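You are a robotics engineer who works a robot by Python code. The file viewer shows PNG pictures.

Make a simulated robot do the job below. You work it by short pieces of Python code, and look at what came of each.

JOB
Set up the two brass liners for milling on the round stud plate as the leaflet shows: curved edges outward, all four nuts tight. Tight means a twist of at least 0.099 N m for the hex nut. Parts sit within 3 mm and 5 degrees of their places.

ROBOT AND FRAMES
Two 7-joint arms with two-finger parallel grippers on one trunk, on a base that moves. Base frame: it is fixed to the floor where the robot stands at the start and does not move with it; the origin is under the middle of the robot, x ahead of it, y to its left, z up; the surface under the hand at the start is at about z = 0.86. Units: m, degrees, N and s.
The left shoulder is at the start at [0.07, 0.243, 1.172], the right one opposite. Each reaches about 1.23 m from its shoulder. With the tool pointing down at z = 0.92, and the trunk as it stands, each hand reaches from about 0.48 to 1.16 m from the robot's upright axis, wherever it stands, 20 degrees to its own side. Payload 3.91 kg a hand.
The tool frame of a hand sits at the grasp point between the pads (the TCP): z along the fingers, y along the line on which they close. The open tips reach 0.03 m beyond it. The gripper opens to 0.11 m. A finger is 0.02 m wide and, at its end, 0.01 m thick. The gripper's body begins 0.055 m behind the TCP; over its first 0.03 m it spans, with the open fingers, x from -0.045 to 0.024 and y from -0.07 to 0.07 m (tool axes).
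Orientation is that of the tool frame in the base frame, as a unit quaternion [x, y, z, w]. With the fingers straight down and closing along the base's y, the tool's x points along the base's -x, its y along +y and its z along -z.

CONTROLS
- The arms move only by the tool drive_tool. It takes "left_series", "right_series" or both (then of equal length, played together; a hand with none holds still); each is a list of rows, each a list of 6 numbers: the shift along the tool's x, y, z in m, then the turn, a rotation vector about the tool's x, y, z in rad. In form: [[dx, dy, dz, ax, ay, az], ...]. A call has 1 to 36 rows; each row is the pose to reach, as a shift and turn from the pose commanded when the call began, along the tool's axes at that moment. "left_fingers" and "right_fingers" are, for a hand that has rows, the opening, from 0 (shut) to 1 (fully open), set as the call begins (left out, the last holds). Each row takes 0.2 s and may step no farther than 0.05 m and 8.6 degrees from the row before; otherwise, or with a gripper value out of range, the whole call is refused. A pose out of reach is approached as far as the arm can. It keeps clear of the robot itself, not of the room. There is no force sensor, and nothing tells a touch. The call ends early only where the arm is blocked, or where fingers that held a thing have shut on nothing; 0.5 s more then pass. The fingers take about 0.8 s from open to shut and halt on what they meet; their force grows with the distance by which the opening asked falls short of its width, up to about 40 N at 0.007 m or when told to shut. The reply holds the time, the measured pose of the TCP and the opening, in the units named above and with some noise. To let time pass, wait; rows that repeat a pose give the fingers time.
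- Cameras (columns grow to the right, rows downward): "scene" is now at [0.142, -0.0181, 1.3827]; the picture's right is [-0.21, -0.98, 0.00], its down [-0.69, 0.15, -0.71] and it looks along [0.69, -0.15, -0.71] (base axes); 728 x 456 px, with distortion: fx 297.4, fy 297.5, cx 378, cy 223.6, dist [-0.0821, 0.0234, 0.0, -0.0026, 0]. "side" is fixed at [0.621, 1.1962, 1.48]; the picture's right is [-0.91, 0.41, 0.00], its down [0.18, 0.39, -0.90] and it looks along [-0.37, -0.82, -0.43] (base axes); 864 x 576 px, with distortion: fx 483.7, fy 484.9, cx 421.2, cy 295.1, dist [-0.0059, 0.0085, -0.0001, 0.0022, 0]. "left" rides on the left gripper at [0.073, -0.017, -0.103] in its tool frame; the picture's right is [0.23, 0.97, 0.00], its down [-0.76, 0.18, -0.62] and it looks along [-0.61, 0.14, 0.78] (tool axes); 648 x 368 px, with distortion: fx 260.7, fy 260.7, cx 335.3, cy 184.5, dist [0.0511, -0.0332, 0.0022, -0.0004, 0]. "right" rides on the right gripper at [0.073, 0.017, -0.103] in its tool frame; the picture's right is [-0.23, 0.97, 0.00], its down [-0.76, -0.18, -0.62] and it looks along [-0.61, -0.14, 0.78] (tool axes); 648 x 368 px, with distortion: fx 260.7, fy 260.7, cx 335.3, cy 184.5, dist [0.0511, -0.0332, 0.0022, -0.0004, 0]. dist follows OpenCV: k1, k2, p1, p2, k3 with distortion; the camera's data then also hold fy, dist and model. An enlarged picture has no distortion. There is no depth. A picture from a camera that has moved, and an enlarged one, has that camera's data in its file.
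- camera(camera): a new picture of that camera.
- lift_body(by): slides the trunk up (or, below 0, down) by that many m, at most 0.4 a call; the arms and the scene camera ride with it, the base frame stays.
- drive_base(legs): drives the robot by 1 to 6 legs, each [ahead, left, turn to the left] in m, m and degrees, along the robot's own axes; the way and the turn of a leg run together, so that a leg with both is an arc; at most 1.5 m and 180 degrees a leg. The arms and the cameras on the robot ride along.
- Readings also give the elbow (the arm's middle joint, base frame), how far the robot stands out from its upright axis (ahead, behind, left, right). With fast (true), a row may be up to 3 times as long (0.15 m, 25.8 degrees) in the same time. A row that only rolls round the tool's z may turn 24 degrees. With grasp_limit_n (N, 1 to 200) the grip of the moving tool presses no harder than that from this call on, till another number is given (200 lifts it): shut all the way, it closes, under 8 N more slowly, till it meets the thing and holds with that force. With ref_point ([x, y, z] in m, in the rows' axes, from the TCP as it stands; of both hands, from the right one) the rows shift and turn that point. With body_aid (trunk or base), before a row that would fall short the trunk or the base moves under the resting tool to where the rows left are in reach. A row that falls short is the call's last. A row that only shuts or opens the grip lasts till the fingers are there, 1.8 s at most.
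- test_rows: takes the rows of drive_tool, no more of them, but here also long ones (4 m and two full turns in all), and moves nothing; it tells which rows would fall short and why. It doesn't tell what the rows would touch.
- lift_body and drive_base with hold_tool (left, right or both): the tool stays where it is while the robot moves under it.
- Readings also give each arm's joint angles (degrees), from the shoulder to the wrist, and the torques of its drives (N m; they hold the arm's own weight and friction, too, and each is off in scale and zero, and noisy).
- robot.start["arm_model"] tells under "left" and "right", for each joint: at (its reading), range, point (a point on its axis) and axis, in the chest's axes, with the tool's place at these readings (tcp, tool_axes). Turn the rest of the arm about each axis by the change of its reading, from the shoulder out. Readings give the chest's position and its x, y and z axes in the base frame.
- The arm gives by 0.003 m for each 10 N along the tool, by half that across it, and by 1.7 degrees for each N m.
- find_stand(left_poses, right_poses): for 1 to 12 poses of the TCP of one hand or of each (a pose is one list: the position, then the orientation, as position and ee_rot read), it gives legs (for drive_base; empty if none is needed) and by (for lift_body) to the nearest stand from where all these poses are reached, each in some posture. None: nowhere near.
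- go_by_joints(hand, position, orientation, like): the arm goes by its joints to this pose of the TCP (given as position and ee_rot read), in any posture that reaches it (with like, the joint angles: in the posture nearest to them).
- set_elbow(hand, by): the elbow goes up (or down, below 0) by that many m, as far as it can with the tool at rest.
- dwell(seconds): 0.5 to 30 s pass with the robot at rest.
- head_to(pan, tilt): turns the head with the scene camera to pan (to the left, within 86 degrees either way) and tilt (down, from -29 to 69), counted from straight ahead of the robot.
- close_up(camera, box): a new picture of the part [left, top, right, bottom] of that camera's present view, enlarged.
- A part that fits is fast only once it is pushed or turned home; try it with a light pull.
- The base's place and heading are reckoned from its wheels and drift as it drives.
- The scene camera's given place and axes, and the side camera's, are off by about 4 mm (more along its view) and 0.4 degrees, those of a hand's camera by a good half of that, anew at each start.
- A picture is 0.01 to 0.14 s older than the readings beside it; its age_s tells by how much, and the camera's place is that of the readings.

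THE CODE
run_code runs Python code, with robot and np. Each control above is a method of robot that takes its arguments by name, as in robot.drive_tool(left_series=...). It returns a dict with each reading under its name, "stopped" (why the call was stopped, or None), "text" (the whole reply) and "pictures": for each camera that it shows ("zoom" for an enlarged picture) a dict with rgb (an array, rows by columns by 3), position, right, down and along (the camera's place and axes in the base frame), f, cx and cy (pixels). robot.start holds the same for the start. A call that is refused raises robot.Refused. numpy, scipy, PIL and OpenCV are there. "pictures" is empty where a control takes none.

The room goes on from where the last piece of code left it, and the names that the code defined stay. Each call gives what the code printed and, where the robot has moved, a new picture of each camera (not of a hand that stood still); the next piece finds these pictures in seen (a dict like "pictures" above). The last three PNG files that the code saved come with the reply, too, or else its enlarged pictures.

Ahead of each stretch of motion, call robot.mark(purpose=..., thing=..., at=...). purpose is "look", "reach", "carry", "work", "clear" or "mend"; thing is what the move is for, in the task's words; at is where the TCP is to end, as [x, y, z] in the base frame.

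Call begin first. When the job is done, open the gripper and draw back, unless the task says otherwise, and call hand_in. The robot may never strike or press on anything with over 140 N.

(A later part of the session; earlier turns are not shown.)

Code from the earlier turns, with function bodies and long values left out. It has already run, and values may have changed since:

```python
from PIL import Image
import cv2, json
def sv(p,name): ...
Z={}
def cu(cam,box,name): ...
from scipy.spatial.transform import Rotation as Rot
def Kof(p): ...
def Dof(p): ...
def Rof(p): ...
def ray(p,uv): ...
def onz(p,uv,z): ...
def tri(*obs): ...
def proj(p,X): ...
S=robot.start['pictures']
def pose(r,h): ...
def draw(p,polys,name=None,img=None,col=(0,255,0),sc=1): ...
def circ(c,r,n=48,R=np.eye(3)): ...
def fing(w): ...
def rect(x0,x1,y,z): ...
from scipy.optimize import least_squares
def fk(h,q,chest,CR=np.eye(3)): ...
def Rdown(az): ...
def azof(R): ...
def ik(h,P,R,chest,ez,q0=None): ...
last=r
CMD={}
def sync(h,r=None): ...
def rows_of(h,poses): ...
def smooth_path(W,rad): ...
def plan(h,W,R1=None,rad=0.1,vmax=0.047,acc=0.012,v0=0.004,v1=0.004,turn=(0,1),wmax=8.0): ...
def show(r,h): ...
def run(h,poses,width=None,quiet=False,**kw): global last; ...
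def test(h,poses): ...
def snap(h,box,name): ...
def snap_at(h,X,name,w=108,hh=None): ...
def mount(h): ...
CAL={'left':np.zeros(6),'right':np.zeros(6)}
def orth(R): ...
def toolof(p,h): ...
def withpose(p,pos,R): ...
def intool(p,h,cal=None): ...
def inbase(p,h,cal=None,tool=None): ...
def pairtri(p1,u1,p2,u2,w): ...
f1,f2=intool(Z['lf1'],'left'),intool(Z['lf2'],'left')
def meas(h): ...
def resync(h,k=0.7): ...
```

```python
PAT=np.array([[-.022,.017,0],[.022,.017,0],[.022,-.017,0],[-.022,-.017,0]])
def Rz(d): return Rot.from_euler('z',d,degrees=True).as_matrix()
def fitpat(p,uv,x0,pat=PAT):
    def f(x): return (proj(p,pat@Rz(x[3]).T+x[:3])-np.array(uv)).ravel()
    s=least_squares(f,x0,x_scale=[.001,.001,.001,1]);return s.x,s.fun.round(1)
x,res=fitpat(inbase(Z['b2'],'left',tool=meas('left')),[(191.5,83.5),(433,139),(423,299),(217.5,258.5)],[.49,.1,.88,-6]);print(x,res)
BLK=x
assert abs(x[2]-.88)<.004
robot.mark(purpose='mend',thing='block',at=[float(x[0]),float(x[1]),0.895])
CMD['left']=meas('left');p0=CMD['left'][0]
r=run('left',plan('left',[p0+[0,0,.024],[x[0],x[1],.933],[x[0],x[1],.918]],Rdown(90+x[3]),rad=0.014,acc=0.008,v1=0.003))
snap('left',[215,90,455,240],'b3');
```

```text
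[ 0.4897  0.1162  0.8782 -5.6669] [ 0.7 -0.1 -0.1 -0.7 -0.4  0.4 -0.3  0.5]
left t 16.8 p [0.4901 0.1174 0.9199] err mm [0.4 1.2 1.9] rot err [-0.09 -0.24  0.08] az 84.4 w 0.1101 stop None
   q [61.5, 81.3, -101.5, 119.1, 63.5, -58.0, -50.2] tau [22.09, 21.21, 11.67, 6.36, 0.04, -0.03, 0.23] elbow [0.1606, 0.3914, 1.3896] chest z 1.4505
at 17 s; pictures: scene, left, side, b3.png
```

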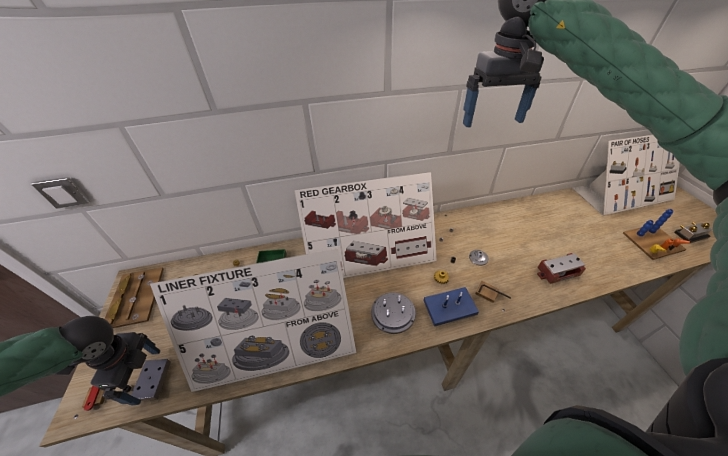

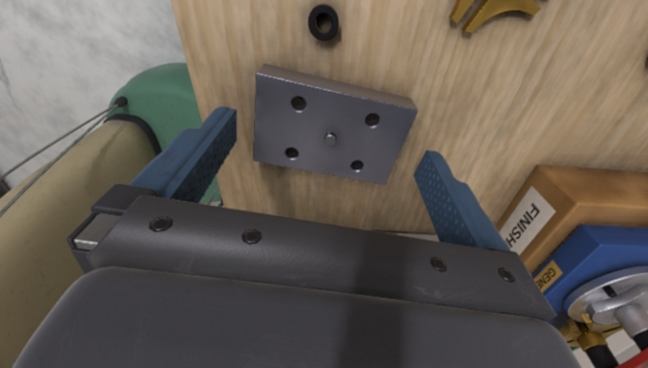

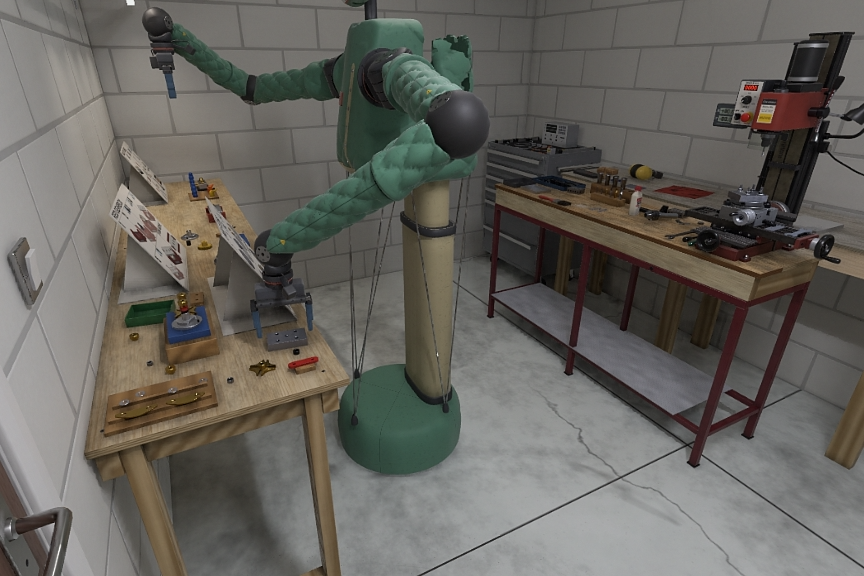

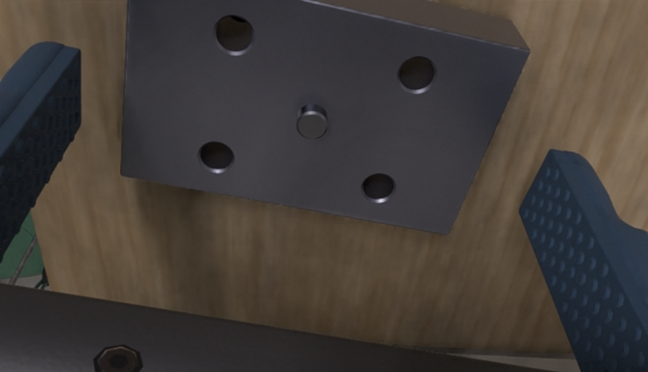

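```python
resync('left',0.9)
x,res=fitpat(inbase(Z['b3'],'left',tool=CMD['left']),[(234.5,34.5),(416.5,75),(378.5,188),(216.5,157)],BLK);print(x,res)
assert np.linalg.norm(x[:3]-BLK[:3])<.004
robot.mark(purpose='reach',thing='block',at=[float(x[0]),float(x[1]),0.895])
r=run('left',plan('left',[[x[0],x[1],.895]],Rdown(90+x[3]),acc=0.006,v1=0.003))
r=run('left',[CMD['left']],width=0.075)
print(meas('left')[0])
snap('left',[255,105,405,205],'b4');
```

```text
[ 0.4882  0.1167  0.8787 -5.513 ] [ 0.3  0.1  0.2 -0.6 -0.7  0.2  0.   0.4]
left t 17.8 p [0.4883 0.1159 0.894 ] err mm [ 0.1 -0.8 -1. ] rot err [-0.06  0.41 -0.  ] az 84.5 w 0.1101 stop None
   q [59.7, 79.5, -102.0, 117.1, 62.6, -56.5, -49.6] tau [22.8, 22.15, 11.34, 6.16, 0.11, -0.07, 0.11] elbow [0.1749, 0.3853, 1.3752] chest z 1.4505
left t 18.6 p [0.488  0.1156 0.8945] err mm [-0.2 -1.1 -0.5] rot err [ 0.34  0.31 -0.08] az 84.4 w 0.0935 stop None
   q [59.7, 79.5, -102.0, 117.3, 62.0, -56.9, -49.2] tau [23.65, 21.36, 11.78, 6.37, 0.24, 0.1, 0.13] elbow [0.1749, 0.3853, 1.3752] chest z 1.4505
[0.4883 0.116  0.8942]
at 19 s; pictures: scene, left, side, b4.png
```

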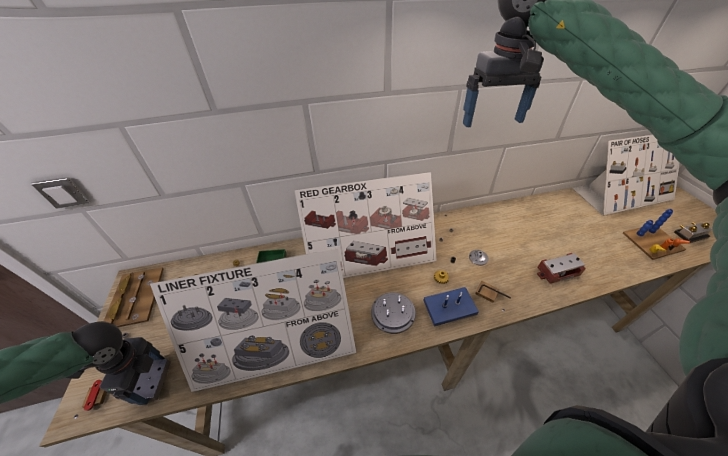

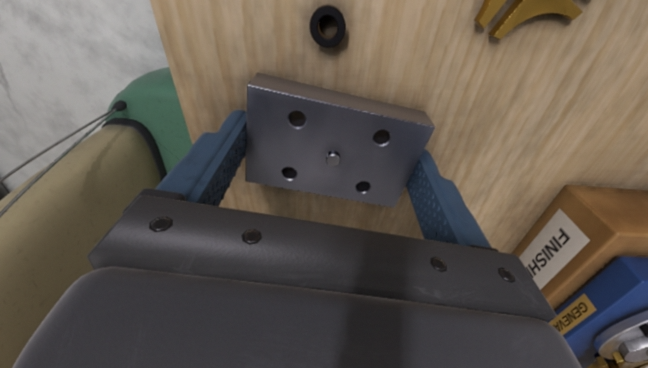

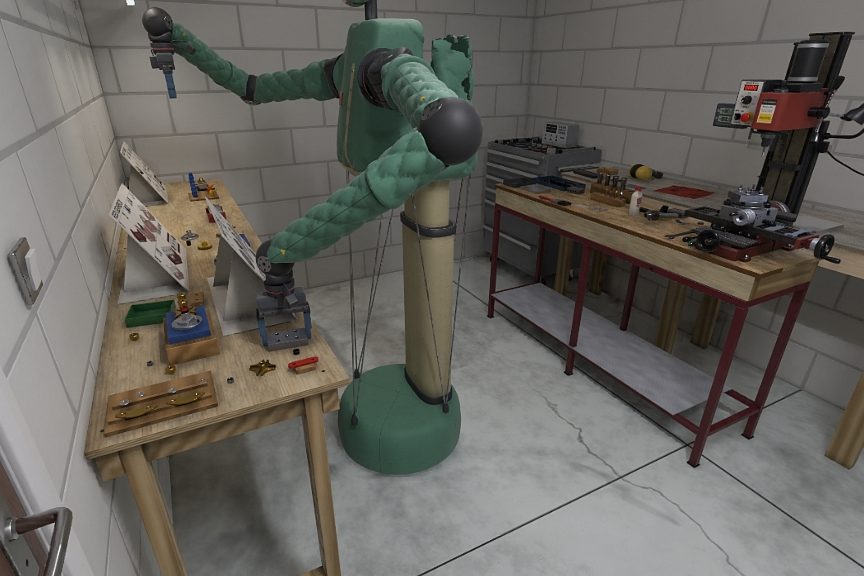

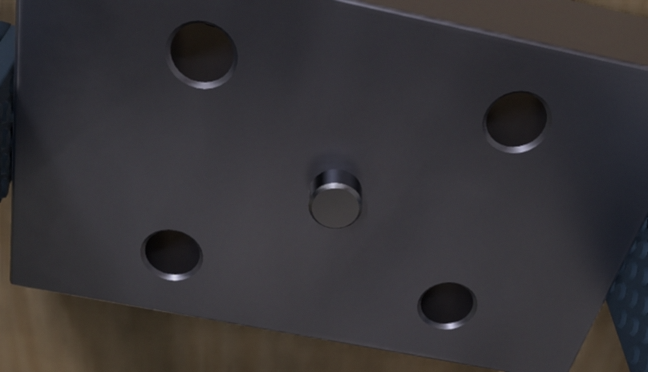

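```python
def fit6(p,uv,pat,x0,R0):
    def f(x): return (proj(p,pat@(Rot.from_rotvec(np.radians(x[3:])).as_matrix()@R0).T+x[:3])-np.array(uv)).ravel()
    s=least_squares(f,np.r_[x0,0,0,0],x_scale=[.001]*3+[1]*3);return s.x,s.fun.round(1)
Rbt=Rdown(90).T
print(fit6(intool(Z['b4'],'left'),[(201.5,54.5),(516.5,122.5),(447,306),(171.5,255)],PAT,[0,0,.015],Rbt))
from scipy.spatial import cKDTree
def quad(a,b,c,d,st=.005):
    a,b,c,d=map(np.array,(a,b,c,d));u=np.linspace(0,1,int(np.linalg.norm(b-a)/st)+2)[:,None,None];v=np.linspace(0,1,int(np.linalg.norm(d-a)/st)+2)[None,:,None]
    return ((a*(1-u)+b*u)*(1-v)+(d*(1-u)+c*u)*v).reshape(-1,3)
def boxpts(lo,hi,st=.006):
    g=np.stack(np.meshgrid(*[np.linspace(l,h,int((h-l)/st)+2) for l,h in zip(lo,hi)]),-1).reshape(-1,3)
    return g[(np.isclose(g,lo)|np.isclose(g,hi)).any(1)]
OB={'leaf':quad([.447,.009,.86],[.464,-.406,.86],[.617,-.402,1.123],[.597,.018,1.123]),
 'red':np.vstack([quad([.714,-.302,.86],[.715,-.724,.86],[.867,-.724,1.123],[.864,-.301,1.123])]),
 'geneva':np.vstack([boxpts([.652,-.06,.86],[.762,.11,.905]),boxpts([.66,-.05,.9],[.755,.095,.93]),boxpts([.69,-.02,.93],[.725,.062,.987])]),
 'wall':np.vstack([quad([.895,.6,.86],[.975,-1.2,.86],[.975,-1.2,1.6],[.895,.6,1.6],.01),boxpts([.885,.25,1.14],[.91,.36,1.25])]),
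 'blue':boxpts([.53,-.73,.86],[.548,-.675,.937])}
KD={k:cKDTree(v) for k,v in OB.items()}
def handpts(h,w,extra=None):
    t,M=mount(h)
    P=[boxpts([-.01,w/2,0],[.01,w/2+.01,.03]),boxpts([-.01,-w/2-.01,0],[.01,-w/2,.03]),boxpts([-.012,w/2,-.055],[.012,w/2+.016,0]),boxpts([-.012,-w/2-.016,-.055],[.012,-w/2,0]),
       boxpts([-.026,-max(.062,w/2+.016),-.115],[.026,max(.062,w/2+.016),-.055],.01),boxpts([-.047,-.02,-.11],[-.02,.02,-.06],.01),
       boxpts([-.016,-.016,-.032],[.016,.016,0.002],.008)@M.T+t]+[circ([0,0,z],.043,24) for z in np.arange(-.23,-.11,.012)]
    if extra is not None:P.append(extra)
    return np.vstack(P)
def clear(h,poses,w,extra=None):
    G=handpts(h,w,extra);out={}
    ps=[CMD[h]]+list(poses);ps=list(poses)+[((a[0]+b[0])/2,a[1]) for a,b in zip(ps[:-1],ps[1:])]
    for k,t in KD.items():
        d=[t.query(G@R.T+p,distance_upper_bound=.1)[0].min() for p,R in ps];i=int(np.argmin(d))
        if d[i]<.1: out[k]=(round(d[i]*1000),ps[i][0].round(3).tolist())
    return out
def armclear(h,r=None):
    r=r or last;p,R,pts=fk(h,r[h+'_joint angles'],np.array(r['chest position']),np.array(r['chest axes']).T)
    L=pts[5]+(pts[4]-pts[5])*np.linspace(0,1.4,40)[:,None]
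    return {k:round(t.query(L)[0].min()*1000) for k,t in KD.items()}
p0=CMD['left'][0]
T=plan('left',[p0+[0,0,.06],[.525,.125,1.225],[.56,-.55,1.225],[.56,-.533,1.04]],Rdown(177.5),rad=[.03,.16,.13],turn=(0.12,0.85),acc=.01)
print(len(T),test('left',T),clear('left',T,.093,boxpts([-.029,-.046,.015],[.029,.046,.036])))
```

```text
(array([ 0.0012, -0.0002,  0.0156, -0.6068,  0.6365, -0.2183]), array([-0.3,  0.1,  0.4, -0.2, -0.7,  0.2,  0.5, -0. ]))
28 every row is in reach {'leaf': (55, [0.525, 0.065, 1.202])}
at 19 s; pictures: scene, side
```

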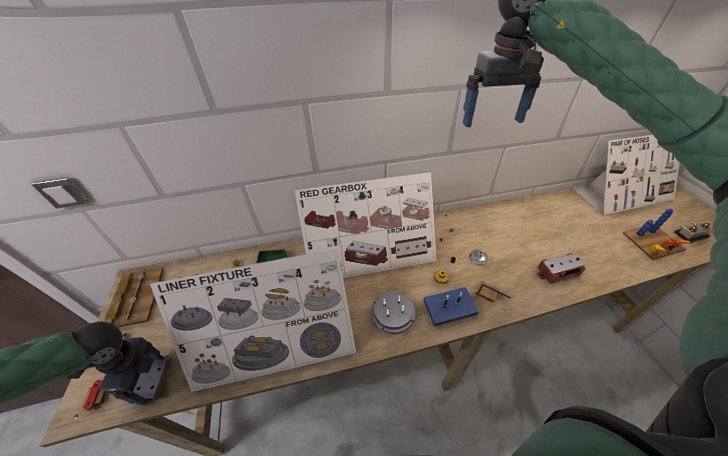

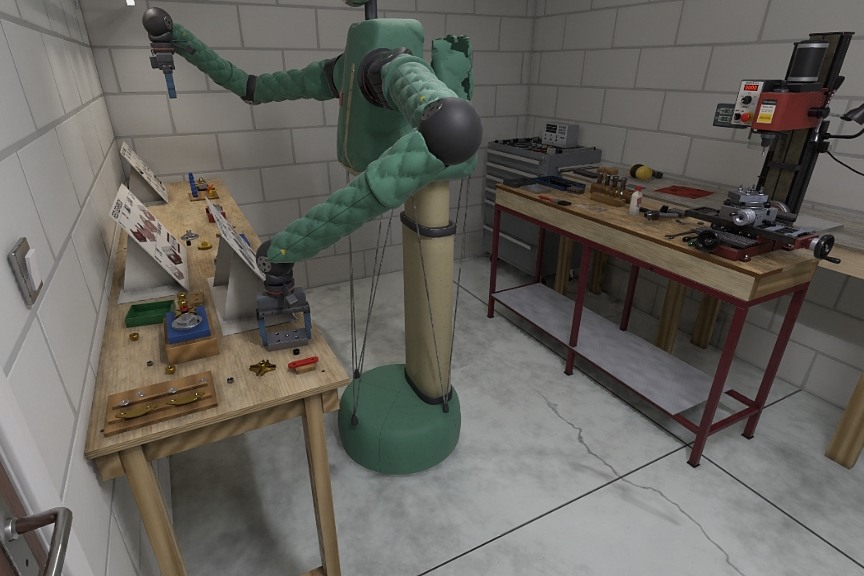

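```python
robot.mark(purpose='carry',thing='block',at=[0.561,-0.534,0.914])
T=plan('left',[p0+[0,0,.06],[.525,.125,1.225],[.56,-.55,1.225],[.562,-.534,1.04]],Rdown(183.2),rad=[.03,.16,.13],turn=(0.1,0.88),acc=.01)
print(len(T),clear('left',T,.093,boxpts([-.029,-.046,.015],[.029,.046,.036])))
r=run('left',T);print(armclear('left'),meas('left')[0])
snap('left',[255,105,405,205],'b5');
snap('left',[290,30,398,92],'st1');
```

```text
28 {'leaf': (55, [0.488, 0.117, 0.899])}
left t 25.4 p [ 0.5609 -0.5366  1.0377] err mm [-1.1 -2.6 -2.3] rot err [ 0.11  0.   -0.22] az 183.0 w 0.094 stop None
   q [71.6, 14.8, -96.3, 110.3, 69.0, -86.1, 99.5] tau [48.71, -1.27, 16.82, 6.91, -0.01, 0.06, 0.22] elbow [0.5722, -0.0325, 1.2791] chest z 1.4511
{'leaf': 129, 'red': 309, 'geneva': 294, 'wall': 318, 'blue': 327} [ 0.5611 -0.5359  1.0377]
at 25 s; pictures: scene, left, side, b5.png, st1.png
```

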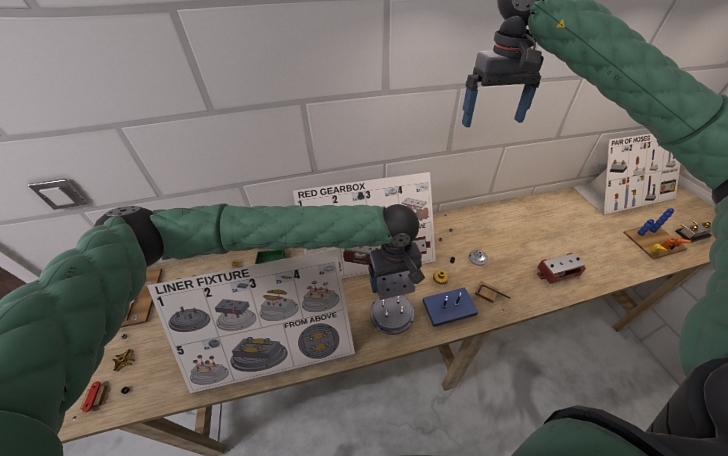

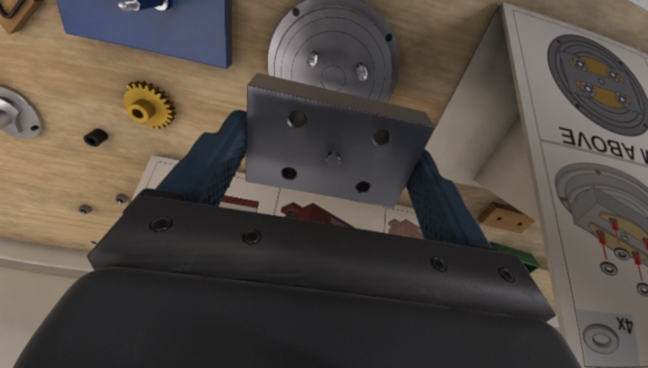

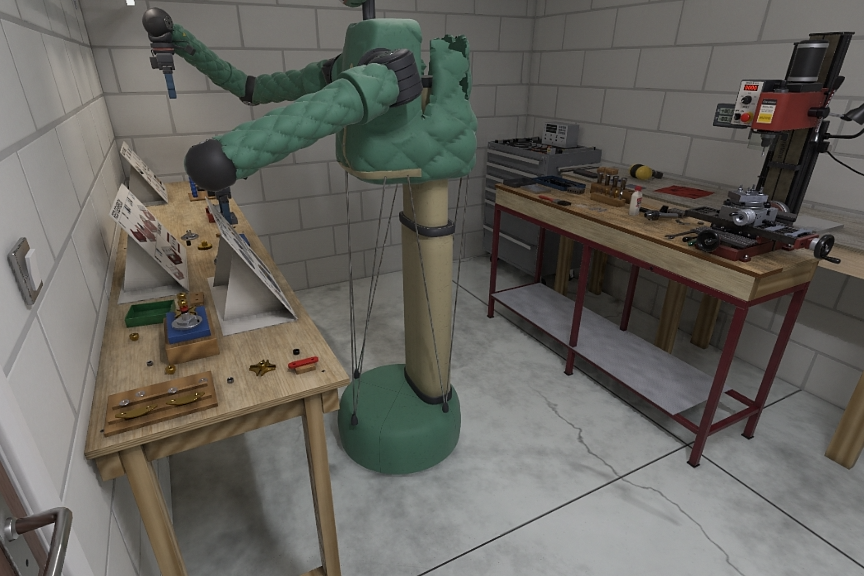

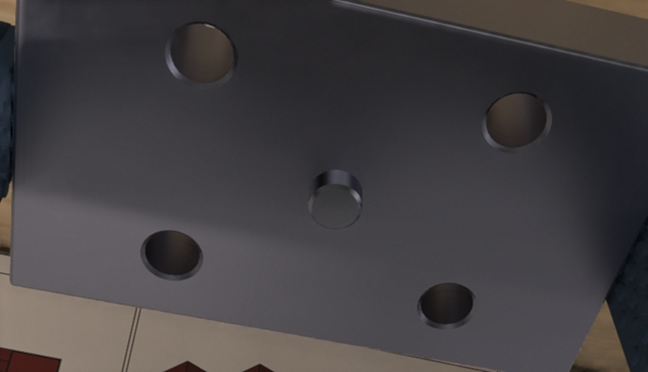

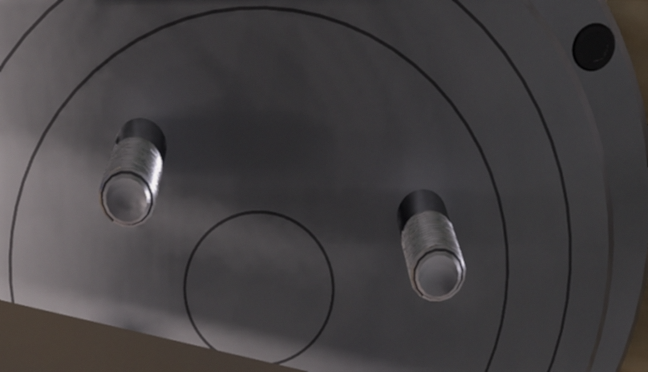

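```python
Z['st1']['meas']=meas('left')
r=robot.set_elbow(hand='left',by=0.24);last=r;show(r,'left');print(armclear('left'),meas('left')[0])
snap('left',[290,30,398,92],'st2');Z['st2']['meas']=meas('left')
snap('left',[255,0,415,100],'st3');
snap_at('scene',[.56,-.533,.93],'c1',121);
```

```text
left t 27.5 p [ 0.5613 -0.5366  1.0377] err mm [-0.7 -2.6 -2.3] rot err [ 0.11  0.12 -0.22] az 183.0 w 0.094 stop None
   q [100.9, 3.8, -125.5, 110.5, 88.0, -53.7, 106.4] tau [50.64, 5.13, 14.34, -0.1, 0.01, -0.02, 0.24] elbow [0.6053, -0.1293, 1.5283] chest z 1.4481
{'leaf': 177, 'red': 326, 'geneva': 514, 'wall': 288, 'blue': 328} [ 0.5615 -0.5359  1.0377]
at 27 s; pictures: scene, side, st2.png, st3.png, c1.png
```

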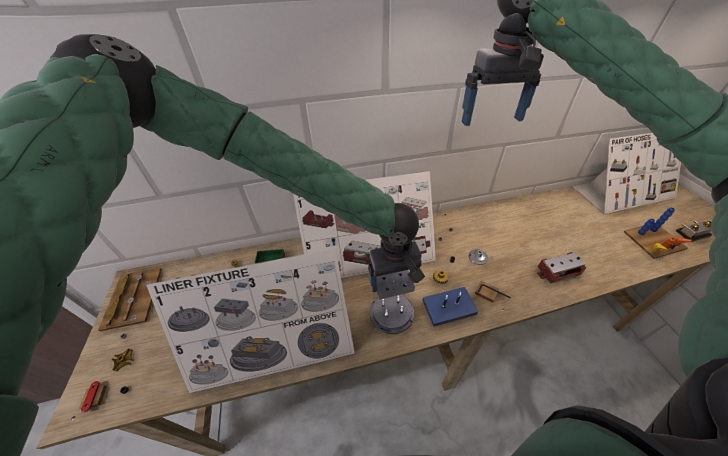

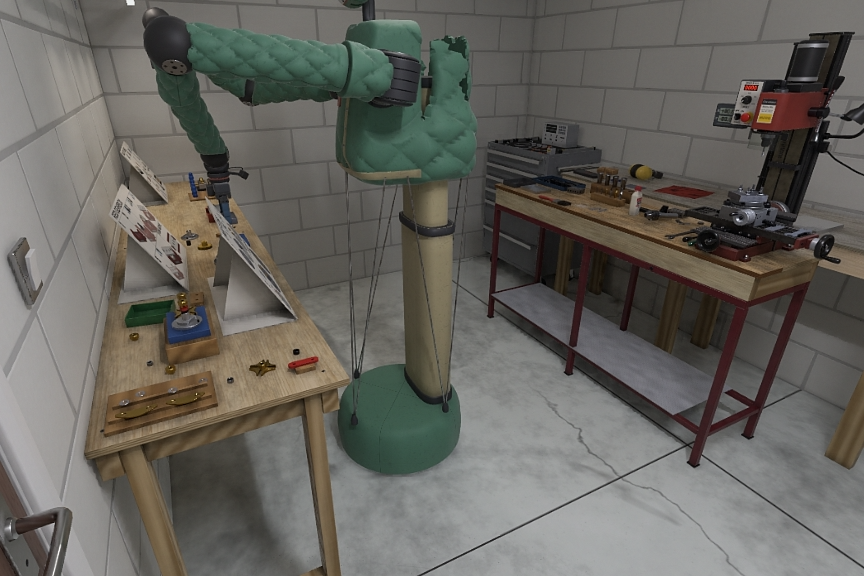

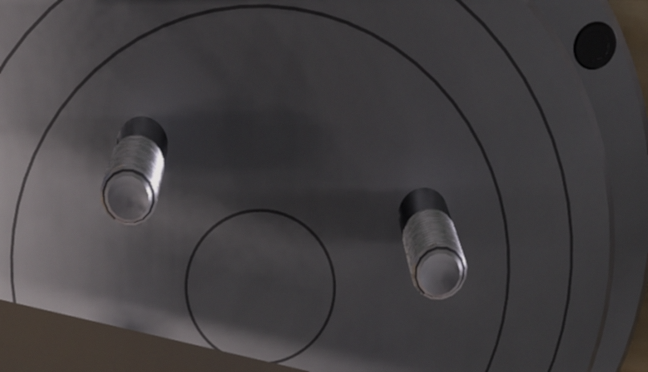

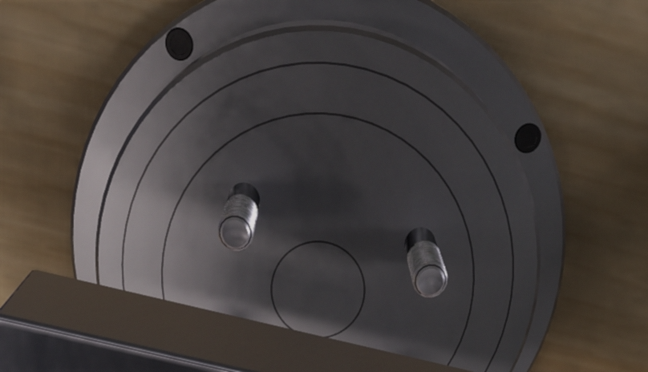

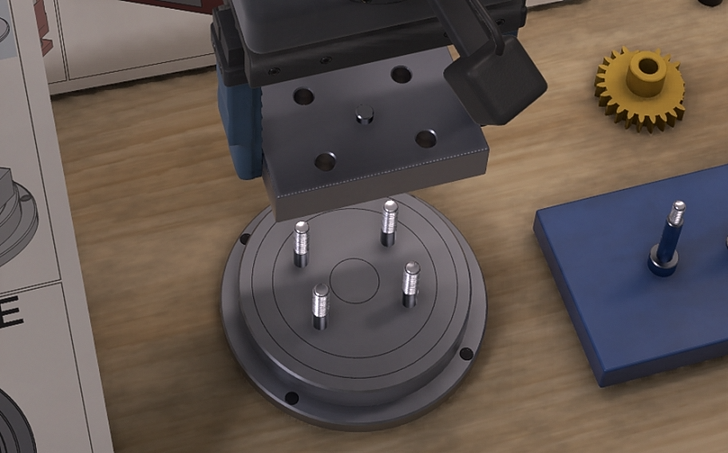

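```python
from scipy.ndimage import map_coordinates,gaussian_filter
def crop(p,c,hw,sc,gain=1.0):
    # a magnified part of a picture with its own camera data
    x0,y0=int(c[0]-hw),int(c[1]-hw);M=np.array([[sc,0,-x0*sc],[0,sc,-y0*sc]],float)
    q=dict(p);q['rgb']=np.clip(cv2.warpAffine(p['rgb'],M,(2*hw*sc,2*hw*sc),flags=cv2.INTER_CUBIC)*float(gain),0,255).astype(np.uint8)
    q['f']=p['f']*sc;q['cx']=(p['cx']-x0)*sc;q['cy']=(p['cy']-y0)*sc;return q
def findedge(p,X,mode,rng=6,sig=1.0):
    g=gaussian_filter(p['rgb'].astype(float),(sig,sig,0));uv=proj(p,X);t=np.gradient(uv,axis=0);n=np.stack([t[:,1],-t[:,0]],1);n/=np.linalg.norm(n,axis=1)[:,None]
    s=np.arange(-rng,rng+.01,.25);P=uv[:,None]+n[:,None]*s[None,:,None];H,W=g.shape[:2]
    ok=((P[...,0]>1)&(P[...,0]<W-2)&(P[...,1]>1)&(P[...,1]<H-2)).all(1)
    v=np.stack([map_coordinates(g[...,k],[P[...,1],P[...,0]],order=3,mode='nearest') for k in range(3)],-1)
    if mode=='line': sc=np.gradient(np.gradient(v.mean(-1),.25,axis=1),.25,axis=1)
    else: sc=np.linalg.norm(np.gradient(v,.25,axis=1),axis=-1)/1.732
    i=sc.argmax(1);m=sc.max(1);ok&=(i>1)&(i<len(s)-2)&(m>1.5)
    return P[np.arange(len(i)),i][ok]
def onzs(p,uv,z):
    uv=np.array(uv,float);d=np.c_[(uv[:,0]-p['cx'])/p['f'],(uv[:,1]-p['cy'])/p['f'],np.ones(len(uv))]@Rof(p).T
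    return p['position']+d*((z-p['position'][2])/d[:,2])[:,None]
def fitcirc(p,c,r,mode='edge',rngs=(8,4,2.5),arc=None,fixr=False):
    c=np.array(c,float)
    for rng in rngs:
        X=circ(c,r,120)
        if arc is not None:
            a=np.radians(np.linspace(arc[0],arc[1],90));X=c+r*np.stack([np.cos(a),np.sin(a),0*a],1)
        Q=onzs(p,findedge(p,X,mode,rng),c[2])[:,:2]
        s=least_squares(lambda x:(np.linalg.norm(Q-x[:2],axis=1)-(r if fixr else x[2]))*1000,[c[0],c[1],r],loss='cauchy',f_scale=0.1,x_scale=.001)
        c[:2]=s.x[:2];r=r if fixr else s.x[2]
    return c,r,len(Q),round(float(np.median(abs(s.fun))),3)
p=inbase(Z['st2'],'left',tool=Z['st2']['meas'])
for z in (.908,.91,.912,.914):
    a=onzs(p,[(127.5,198.5),(441,274.5)],z);print(z,a.ravel(),np.linalg.norm(a[0]-a[1]),np.degrees(np.arctan2(*(a[1]-a[0])[1::-1])))
for z in (.876,.878,.88):
    c=onz(p,(260,287),z);print(z,fitcirc(p,c,.0123,'line'),fitcirc(p,c,.041,'line',(14,6,3)),onzs(p,[(142.5,141),(423,212)],z).ravel())
Image.fromarray(np.hstack([crop(p,(135,170),65,4,1.5)['rgb'],crop(p,(432,243),65,4,1.5)['rgb']])).save('m1.png')
```

```text
0.908 [ 0.5466 -0.5594  0.908   0.5442 -0.5139  0.908 ] 0.045548531912503805 93.04837691707037
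0.91 [ 0.5461 -0.5593  0.91    0.5437 -0.5142  0.91  ] 0.045160891408753186 93.04837691707037
0.912 [ 0.5456 -0.5593  0.912   0.5432 -0.5146  0.912 ] 0.04477325090500256 93.04837691707039
0.914 [ 0.5451 -0.5593  0.914   0.5427 -0.515   0.914 ] 0.04438561040125183 93.04837691707041
0.876 (array([ 0.5624, -0.5359,  0.876 ]), np.float64(0.012137780244018636), 115, 0.001) (array([ 0.5624, -0.5358,  0.876 ]), np.float64(0.04052451421727405), 67, 0.003) [ 0.5461 -0.5594  0.876   0.5438 -0.5141  0.876 ]
0.878 (array([ 0.5618, -0.536 ,  0.878 ]), np.float64(0.012047157712813505), 115, 0.001) (array([ 0.5619, -0.536 ,  0.878 ]), np.float64(0.04022026353510187), 67, 0.004) [ 0.5456 -0.5594  0.878   0.5434 -0.5144  0.878 ]
0.88 (array([ 0.5612, -0.5362,  0.88  ]), np.float64(0.01195569754575136), 115, 0.002) (array([ 0.5613, -0.5362,  0.88  ]), np.float64(0.03991670315821429), 67, 0.002) [ 0.5452 -0.5593  0.88    0.543  -0.5147  0.88  ]
at 27 s; pictures: m1.png
```

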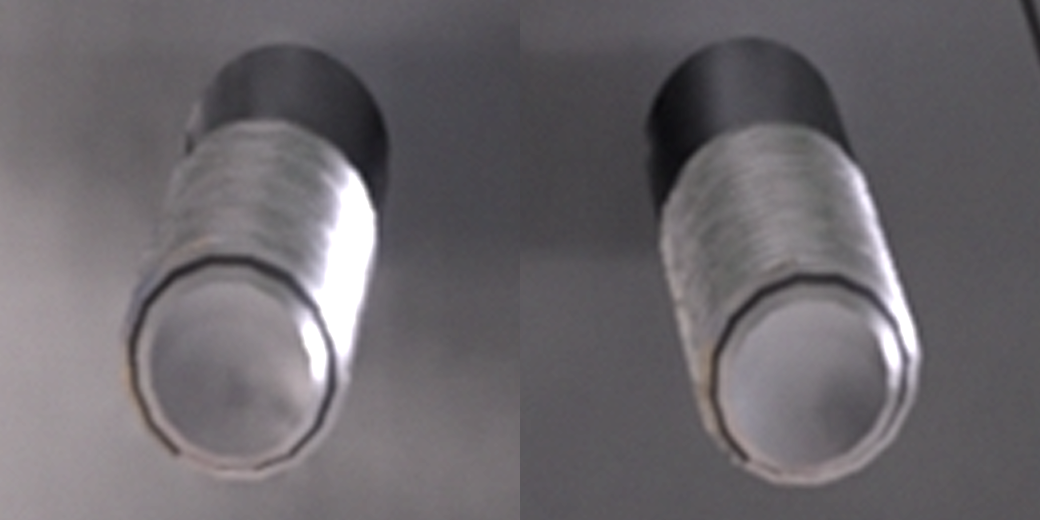

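```python
tool=meas('left');p=inbase(Z['st2'],'left',tool=tool);p3=inbase(Z['st3'],'left',tool=tool)
zp=.8794
c0=fitcirc(p,onz(p,(260,287),zp),.012,'line');c1=fitcirc(p3,c0[0],.04,'line');c2=fitcirc(p3,c0[0],.0503,'line');print(c0,c1,c2)
tips=[fitcirc(p,onz(p,u,.911),.0035,'line',(4,2.5,2)) for u in [(128,196.5),(441,272.5)]];print(tips,np.linalg.norm(tips[0][0]-tips[1][0]))
bases=[fitcirc(p,onz(p,u,zp),.0039,'edge',(4,2.5,2),arc=(110,250),fixr=True) for u in [(142.5,141),(423,212)]];print(bases,np.linalg.norm(bases[0][0]-bases[1][0]),[np.linalg.norm(b[0]-c0[0]) for b in bases])
fl=[fitcirc(p3,onz(p3,u,.8665),.0034,'edge',(4,2.5,2)) for u in [(179,44),(527,138)]];print(fl,[np.linalg.norm((b[0]-c0[0])[:2]) for b in fl])
snap('left',[255,105,405,205],'b6');pb=inbase(Z['b6'],'left',tool=tool);zb=tool[0][2]-.0172
H=[fitcirc(pb,onz(pb,u,zb),.0049,'edge',(3,2,1.5)) for u in [(201.5,54.5),(516.5,122.5),(447,306),(171.5,255)]];print(H)
Hc=np.array([h[0] for h in H]);d=Hc[1]-Hc[0]+Hc[2]-Hc[3];print(Hc.mean(0),[round(np.linalg.norm(Hc[i]-Hc[(i+1)%4])*1000,2) for i in range(4)],np.degrees(np.arctan2(d[1],d[0])))
draw(pb,[circ(h[0],h[1]) for h in H],'o1',sc=2)
draw(p3,[circ(h[0],h[1]) for h in [c0,c1,c2]+tips+bases+fl],'o2',sc=2)
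a=onz(Z['blk'],(215,351),.879)
for z in(.859,.860,.861,.862):print(z,onz(Z['blk'],(233,391),z)-a)
```

```text
(array([ 0.5614, -0.5361,  0.8794]), np.float64(0.011983092316950987), 115, 0.001) (array([ 0.5614, -0.5361,  0.8794]), np.float64(0.04000261451339481), 73, 0.003) (array([ 0.5614, -0.5361,  0.8794]), np.float64(0.05000863640287239), 70, 0.003)
[(array([ 0.5456, -0.5593,  0.911 ]), np.float64(0.0033935557905536255), 120, 0.032), (array([ 0.5435, -0.5146,  0.911 ]), np.float64(0.0035759886222335455), 115, 0.071)] 0.044801897735531636
[(array([ 0.5457, -0.5593,  0.8794]), 0.0039, 90, 0.002), (array([ 0.5434, -0.5146,  0.8794]), 0.0039, 90, 0.001)] 0.044701816637262144 [np.float64(0.027960876414948047), np.float64(0.02803155337313537)]
[(array([ 0.5201, -0.5817,  0.8665]), np.float64(0.0032667118381866484), 121, 0.001), (array([ 0.5156, -0.4951,  0.8665]), np.float64(0.0032717971048223174), 121, 0.0)] [np.float64(0.06154109387104109), np.float64(0.061496371767437524)]
[(array([ 0.5454, -0.5591,  1.0205]), np.float64(0.0048744458538601204), 77, 0.008), (array([ 0.5431, -0.5144,  1.0205]), np.float64(0.004878951373875799), 89, 0.026), (array([ 0.5772, -0.5126,  1.0205]), np.float64(0.004869994996432389), 96, 0.042), (array([ 0.5794, -0.5573,  1.0205]), np.float64(0.004846574802541313), 121, 0.001)]
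[ 0.5613 -0.5358  1.0205] [np.float64(44.71), np.float64(34.14), np.float64(44.71), np.float64(34.06)] 92.807007532282
0.859 [ 0.0003  0.0003 -0.02  ]
0.86 [-0.0004 -0.     -0.019 ]
0.861 [-0.0011 -0.0003 -0.018 ]
0.862 [-0.0018 -0.0006 -0.017 ]
at 27 s; pictures: b6.png, o1.png, o2.png
```

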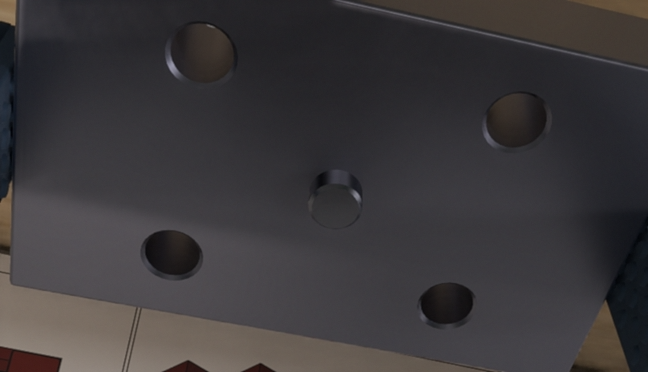

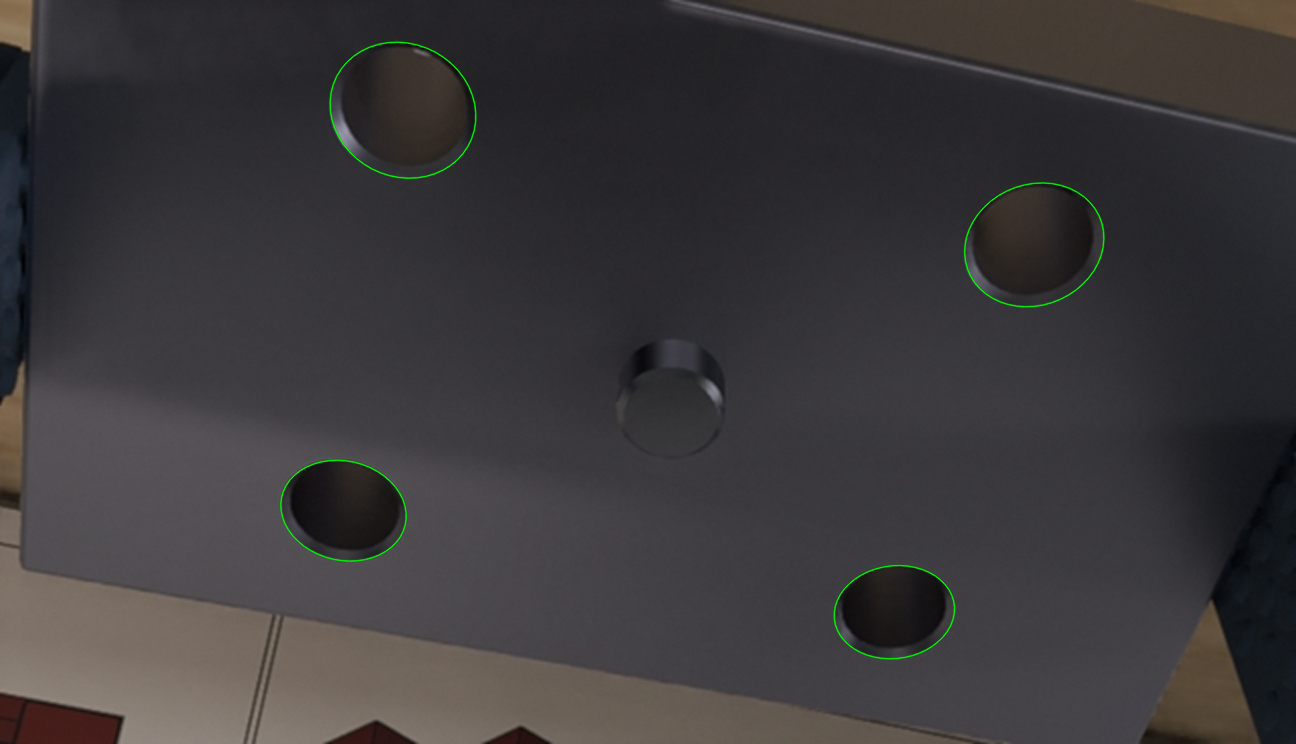

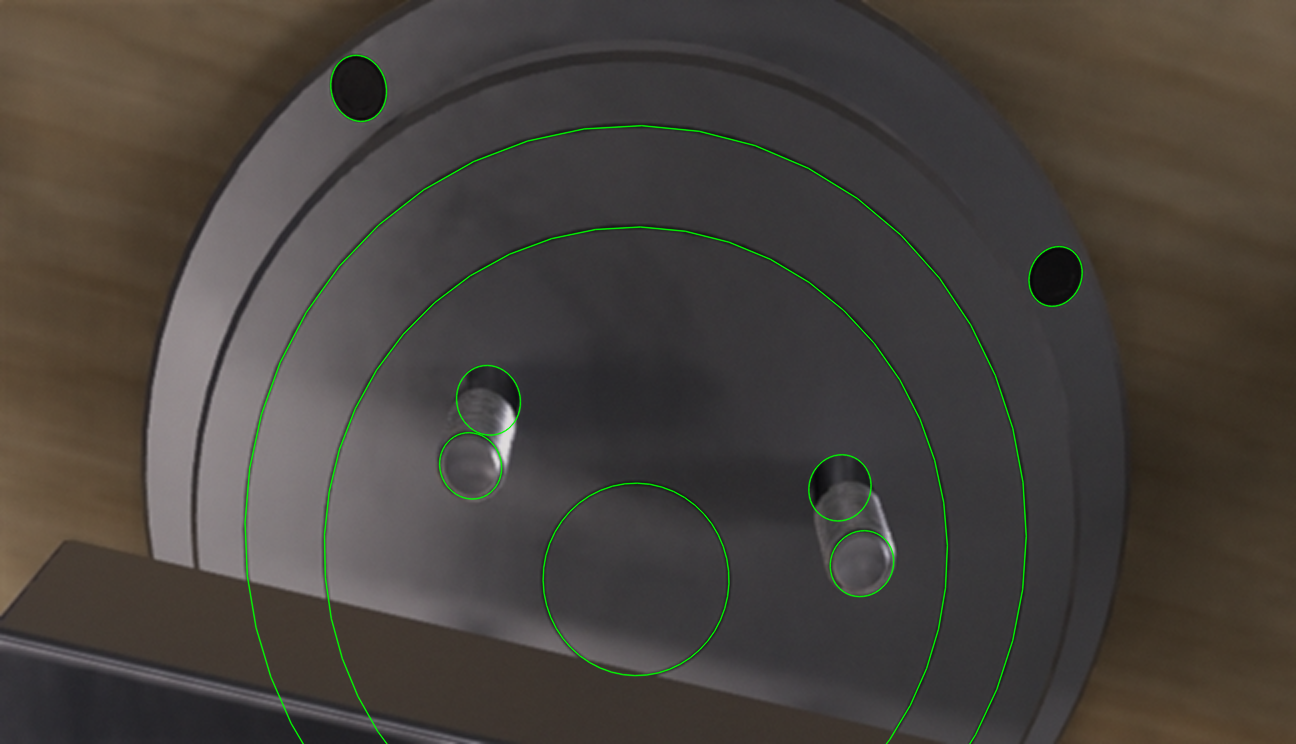

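```python
CAL['left'][:3]=[0.0045,0.0003,-0.0048]
PAT=np.array([[-.02235,.017,0],[.02235,.017,0],[.02235,-.017,0],[-.02235,-.017,0]])
def edges(p,X,mode,rng,sig=1.0,g=None,thr=1.0):
    g=gaussian_filter(p['rgb'].astype(float),(sig,sig,0)) if g is None else g
    uv=proj(p,X);t=np.gradient(uv,axis=0);n=np.stack([t[:,1],-t[:,0]],1);n/=np.linalg.norm(n,axis=1)[:,None]
    s=np.arange(-rng,rng+.01,.5);P=uv[:,None]+n[:,None]*s[None,:,None];H,W=g.shape[:2]
    ok=((P[...,0]>1)&(P[...,0]<W-2)&(P[...,1]>1)&(P[...,1]<H-2)).all(1)
    v=np.stack([map_coordinates(g[...,k],[P[...,1],P[...,0]],order=1,mode='nearest') for k in range(3)],-1)
    v=gaussian_filter(v,(0,1,0),mode='nearest')
    if mode=='line': sc=np.gradient(np.gradient(v.mean(-1),.5,axis=1),.5,axis=1)
    else: sc=np.linalg.norm(np.gradient(v,.5,axis=1),axis=-1)/1.732
    i=sc.argmax(1);m=sc.max(1);ok&=(i>0)&(i<len(s)-1)&(m>thr);i=np.clip(i,1,len(s)-2);k=np.arange(len(i))
    a,b,c=sc[k,i-1],sc[k,i],sc[k,i+1];off=s[i]+.25*(a-c)/np.minimum(a-2*b+c,-1e-9)
    return ok,uv+n*off[:,None],n
def fitmodel(ps,model,x0,free=(0,1,2,3),rngs=(10,5,3,2.5),name=None,sc=1.5):
    # x: position, yaw, tilt about x, tilt about y (degrees)
    ps=ps if isinstance(ps,list) else [ps];x=np.r_[x0,np.zeros(6-len(x0))].astype(float);free=list(free)
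    tf=lambda x,X:X@(Rot.from_rotvec(np.radians([x[4],x[5],0])).as_matrix()@Rz(x[3])).T+x[:3]
    gs=[gaussian_filter(p['rgb'].astype(float),(1,1,0)) for p in ps]
    for rng in rngs:
        D=[]
        for p,g in zip(ps,gs):
            A=[];B=[];N=[]
            for X,mode in model:
                ok,uv,n=edges(p,tf(x,X),mode,rng,g=g);A.append(X[ok]);B.append(uv[ok]);N.append(n[ok])
            D.append((p,np.vstack(A),np.vstack(B),np.vstack(N)))
        def f(y):
            z=x.copy();z[free]=y;return np.concatenate([((proj(p,tf(z,A))-B)*N).sum(1) for p,A,B,N in D])
        s=least_squares(f,x[free],loss='cauchy',f_scale=max(.4,rng/8),x_scale=np.array([.001]*3+[1]*3)[free]);x[free]=s.x
    if name:
        Image.fromarray(np.vstack([draw(p,[tf(x,X) for X,_ in model],sc=sc) for p in ps])).save(name+'.png')
    return x,(len(s.fun),round(float(np.median(abs(s.fun))),2))
# plate frame: origin on its top face, x along the long side of the stud pattern
fh=.0615/np.sqrt(2)
PLATE=[(circ([0,0,0],.04,160),'line'),(circ([0,0,0],.05,200),'line')]+[(circ([a*fh,b*fh,-.0129],.00327,40),'edge') for a in(-1,1) for b in (-1,1)]
PL,q=fitmodel(inbase(Z['st3'],'left',tool=tool),PLATE,[.5599,-.5365,.8824,92.95]);print(PL,q)
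print(fitmodel(inbase(Z['st3'],'left',tool=tool),PLATE+[(circ([0,0,0],.012,60),'line')],PL,free=range(6)))
HOLES=[(circ(c,.00487,60),'edge') for c in PAT]
B,q=fitmodel(inbase(Z['b6'],'left',tool=tool),HOLES,[.5598,-.5362,1.0235,92.8],rngs=(4,3,2));print(B,q)
print(fitmodel(inbase(Z['b6'],'left',tool=tool),HOLES,B,free=range(6),rngs=(2,2)))
d=PL[:3]+[0,0,.0325+.006+.0195]-B[:3];print(d)
assert np.linalg.norm(d[:2])<.002
def rel(h,d,dyaw=0,**kw):
    p,R=CMD[h];return plan(h,[p+np.array(d)],Rz(dyaw)@R,**kw)
r=run('left',rel('left',d,PL[3]-B[3],acc=.007,v1=.002));print(armclear('left'))
snap('left',[215,0,455,136],'st4');snap('left',[255,105,405,205],'b7');tool=meas('left')
PL2,q=fitmodel(inbase(Z['st4'],'left',tool=tool),PLATE,PL,name='o1');print(PL2,q)
B2,q=fitmodel(inbase(Z['b7'],'left',tool=tool),HOLES,np.r_[B[:3]+d,PL[3]],rngs=(8,4,3,2),name='o2');print(B2,q)
snap_at('scene',[.56,-.533,.92],'c1',121);
```

```text
[ 0.5599 -0.5365  0.8823 93.1259  0.      0.    ] (296, 0.1)
(array([ 0.5599, -0.5365,  0.8823, 92.8477, -0.0258,  0.3267]), (359, 0.08))
[ 0.5598 -0.5362  1.0236 92.9111  0.      0.    ] (217, 0.32)
(array([ 0.5598, -0.5362,  1.0235, 93.0113,  0.3279, -0.2262]), (213, 0.17))
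[ 0.0002 -0.0003 -0.0832]
left t 29.5 p [ 0.5601 -0.5349  0.9552] err mm [-2.1 -0.6 -1.6] rot err [ 0.34  0.24 -0.09] az 183.3 w 0.094 stop None
   q [94.6, 1.4, -129.7, 105.6, 82.5, -50.7, 108.2] tau [50.02, 3.86, 13.62, 1.65, 0.14, 0.06, 0.18] elbow [0.6094, -0.1519, 1.4718] chest z 1.451
{'leaf': 118, 'red': 284, 'geneva': 466, 'wall': 283, 'blue': 254}
[ 0.5601 -0.5358  0.8817 93.1185  0.      0.    ] (222, 0.21)
[ 0.5593 -0.5355  0.9406 93.2178  0.      0.    ] (192, 0.33)
at 29 s; pictures: scene, left, side, o1.png, o2.png, c1.png
```

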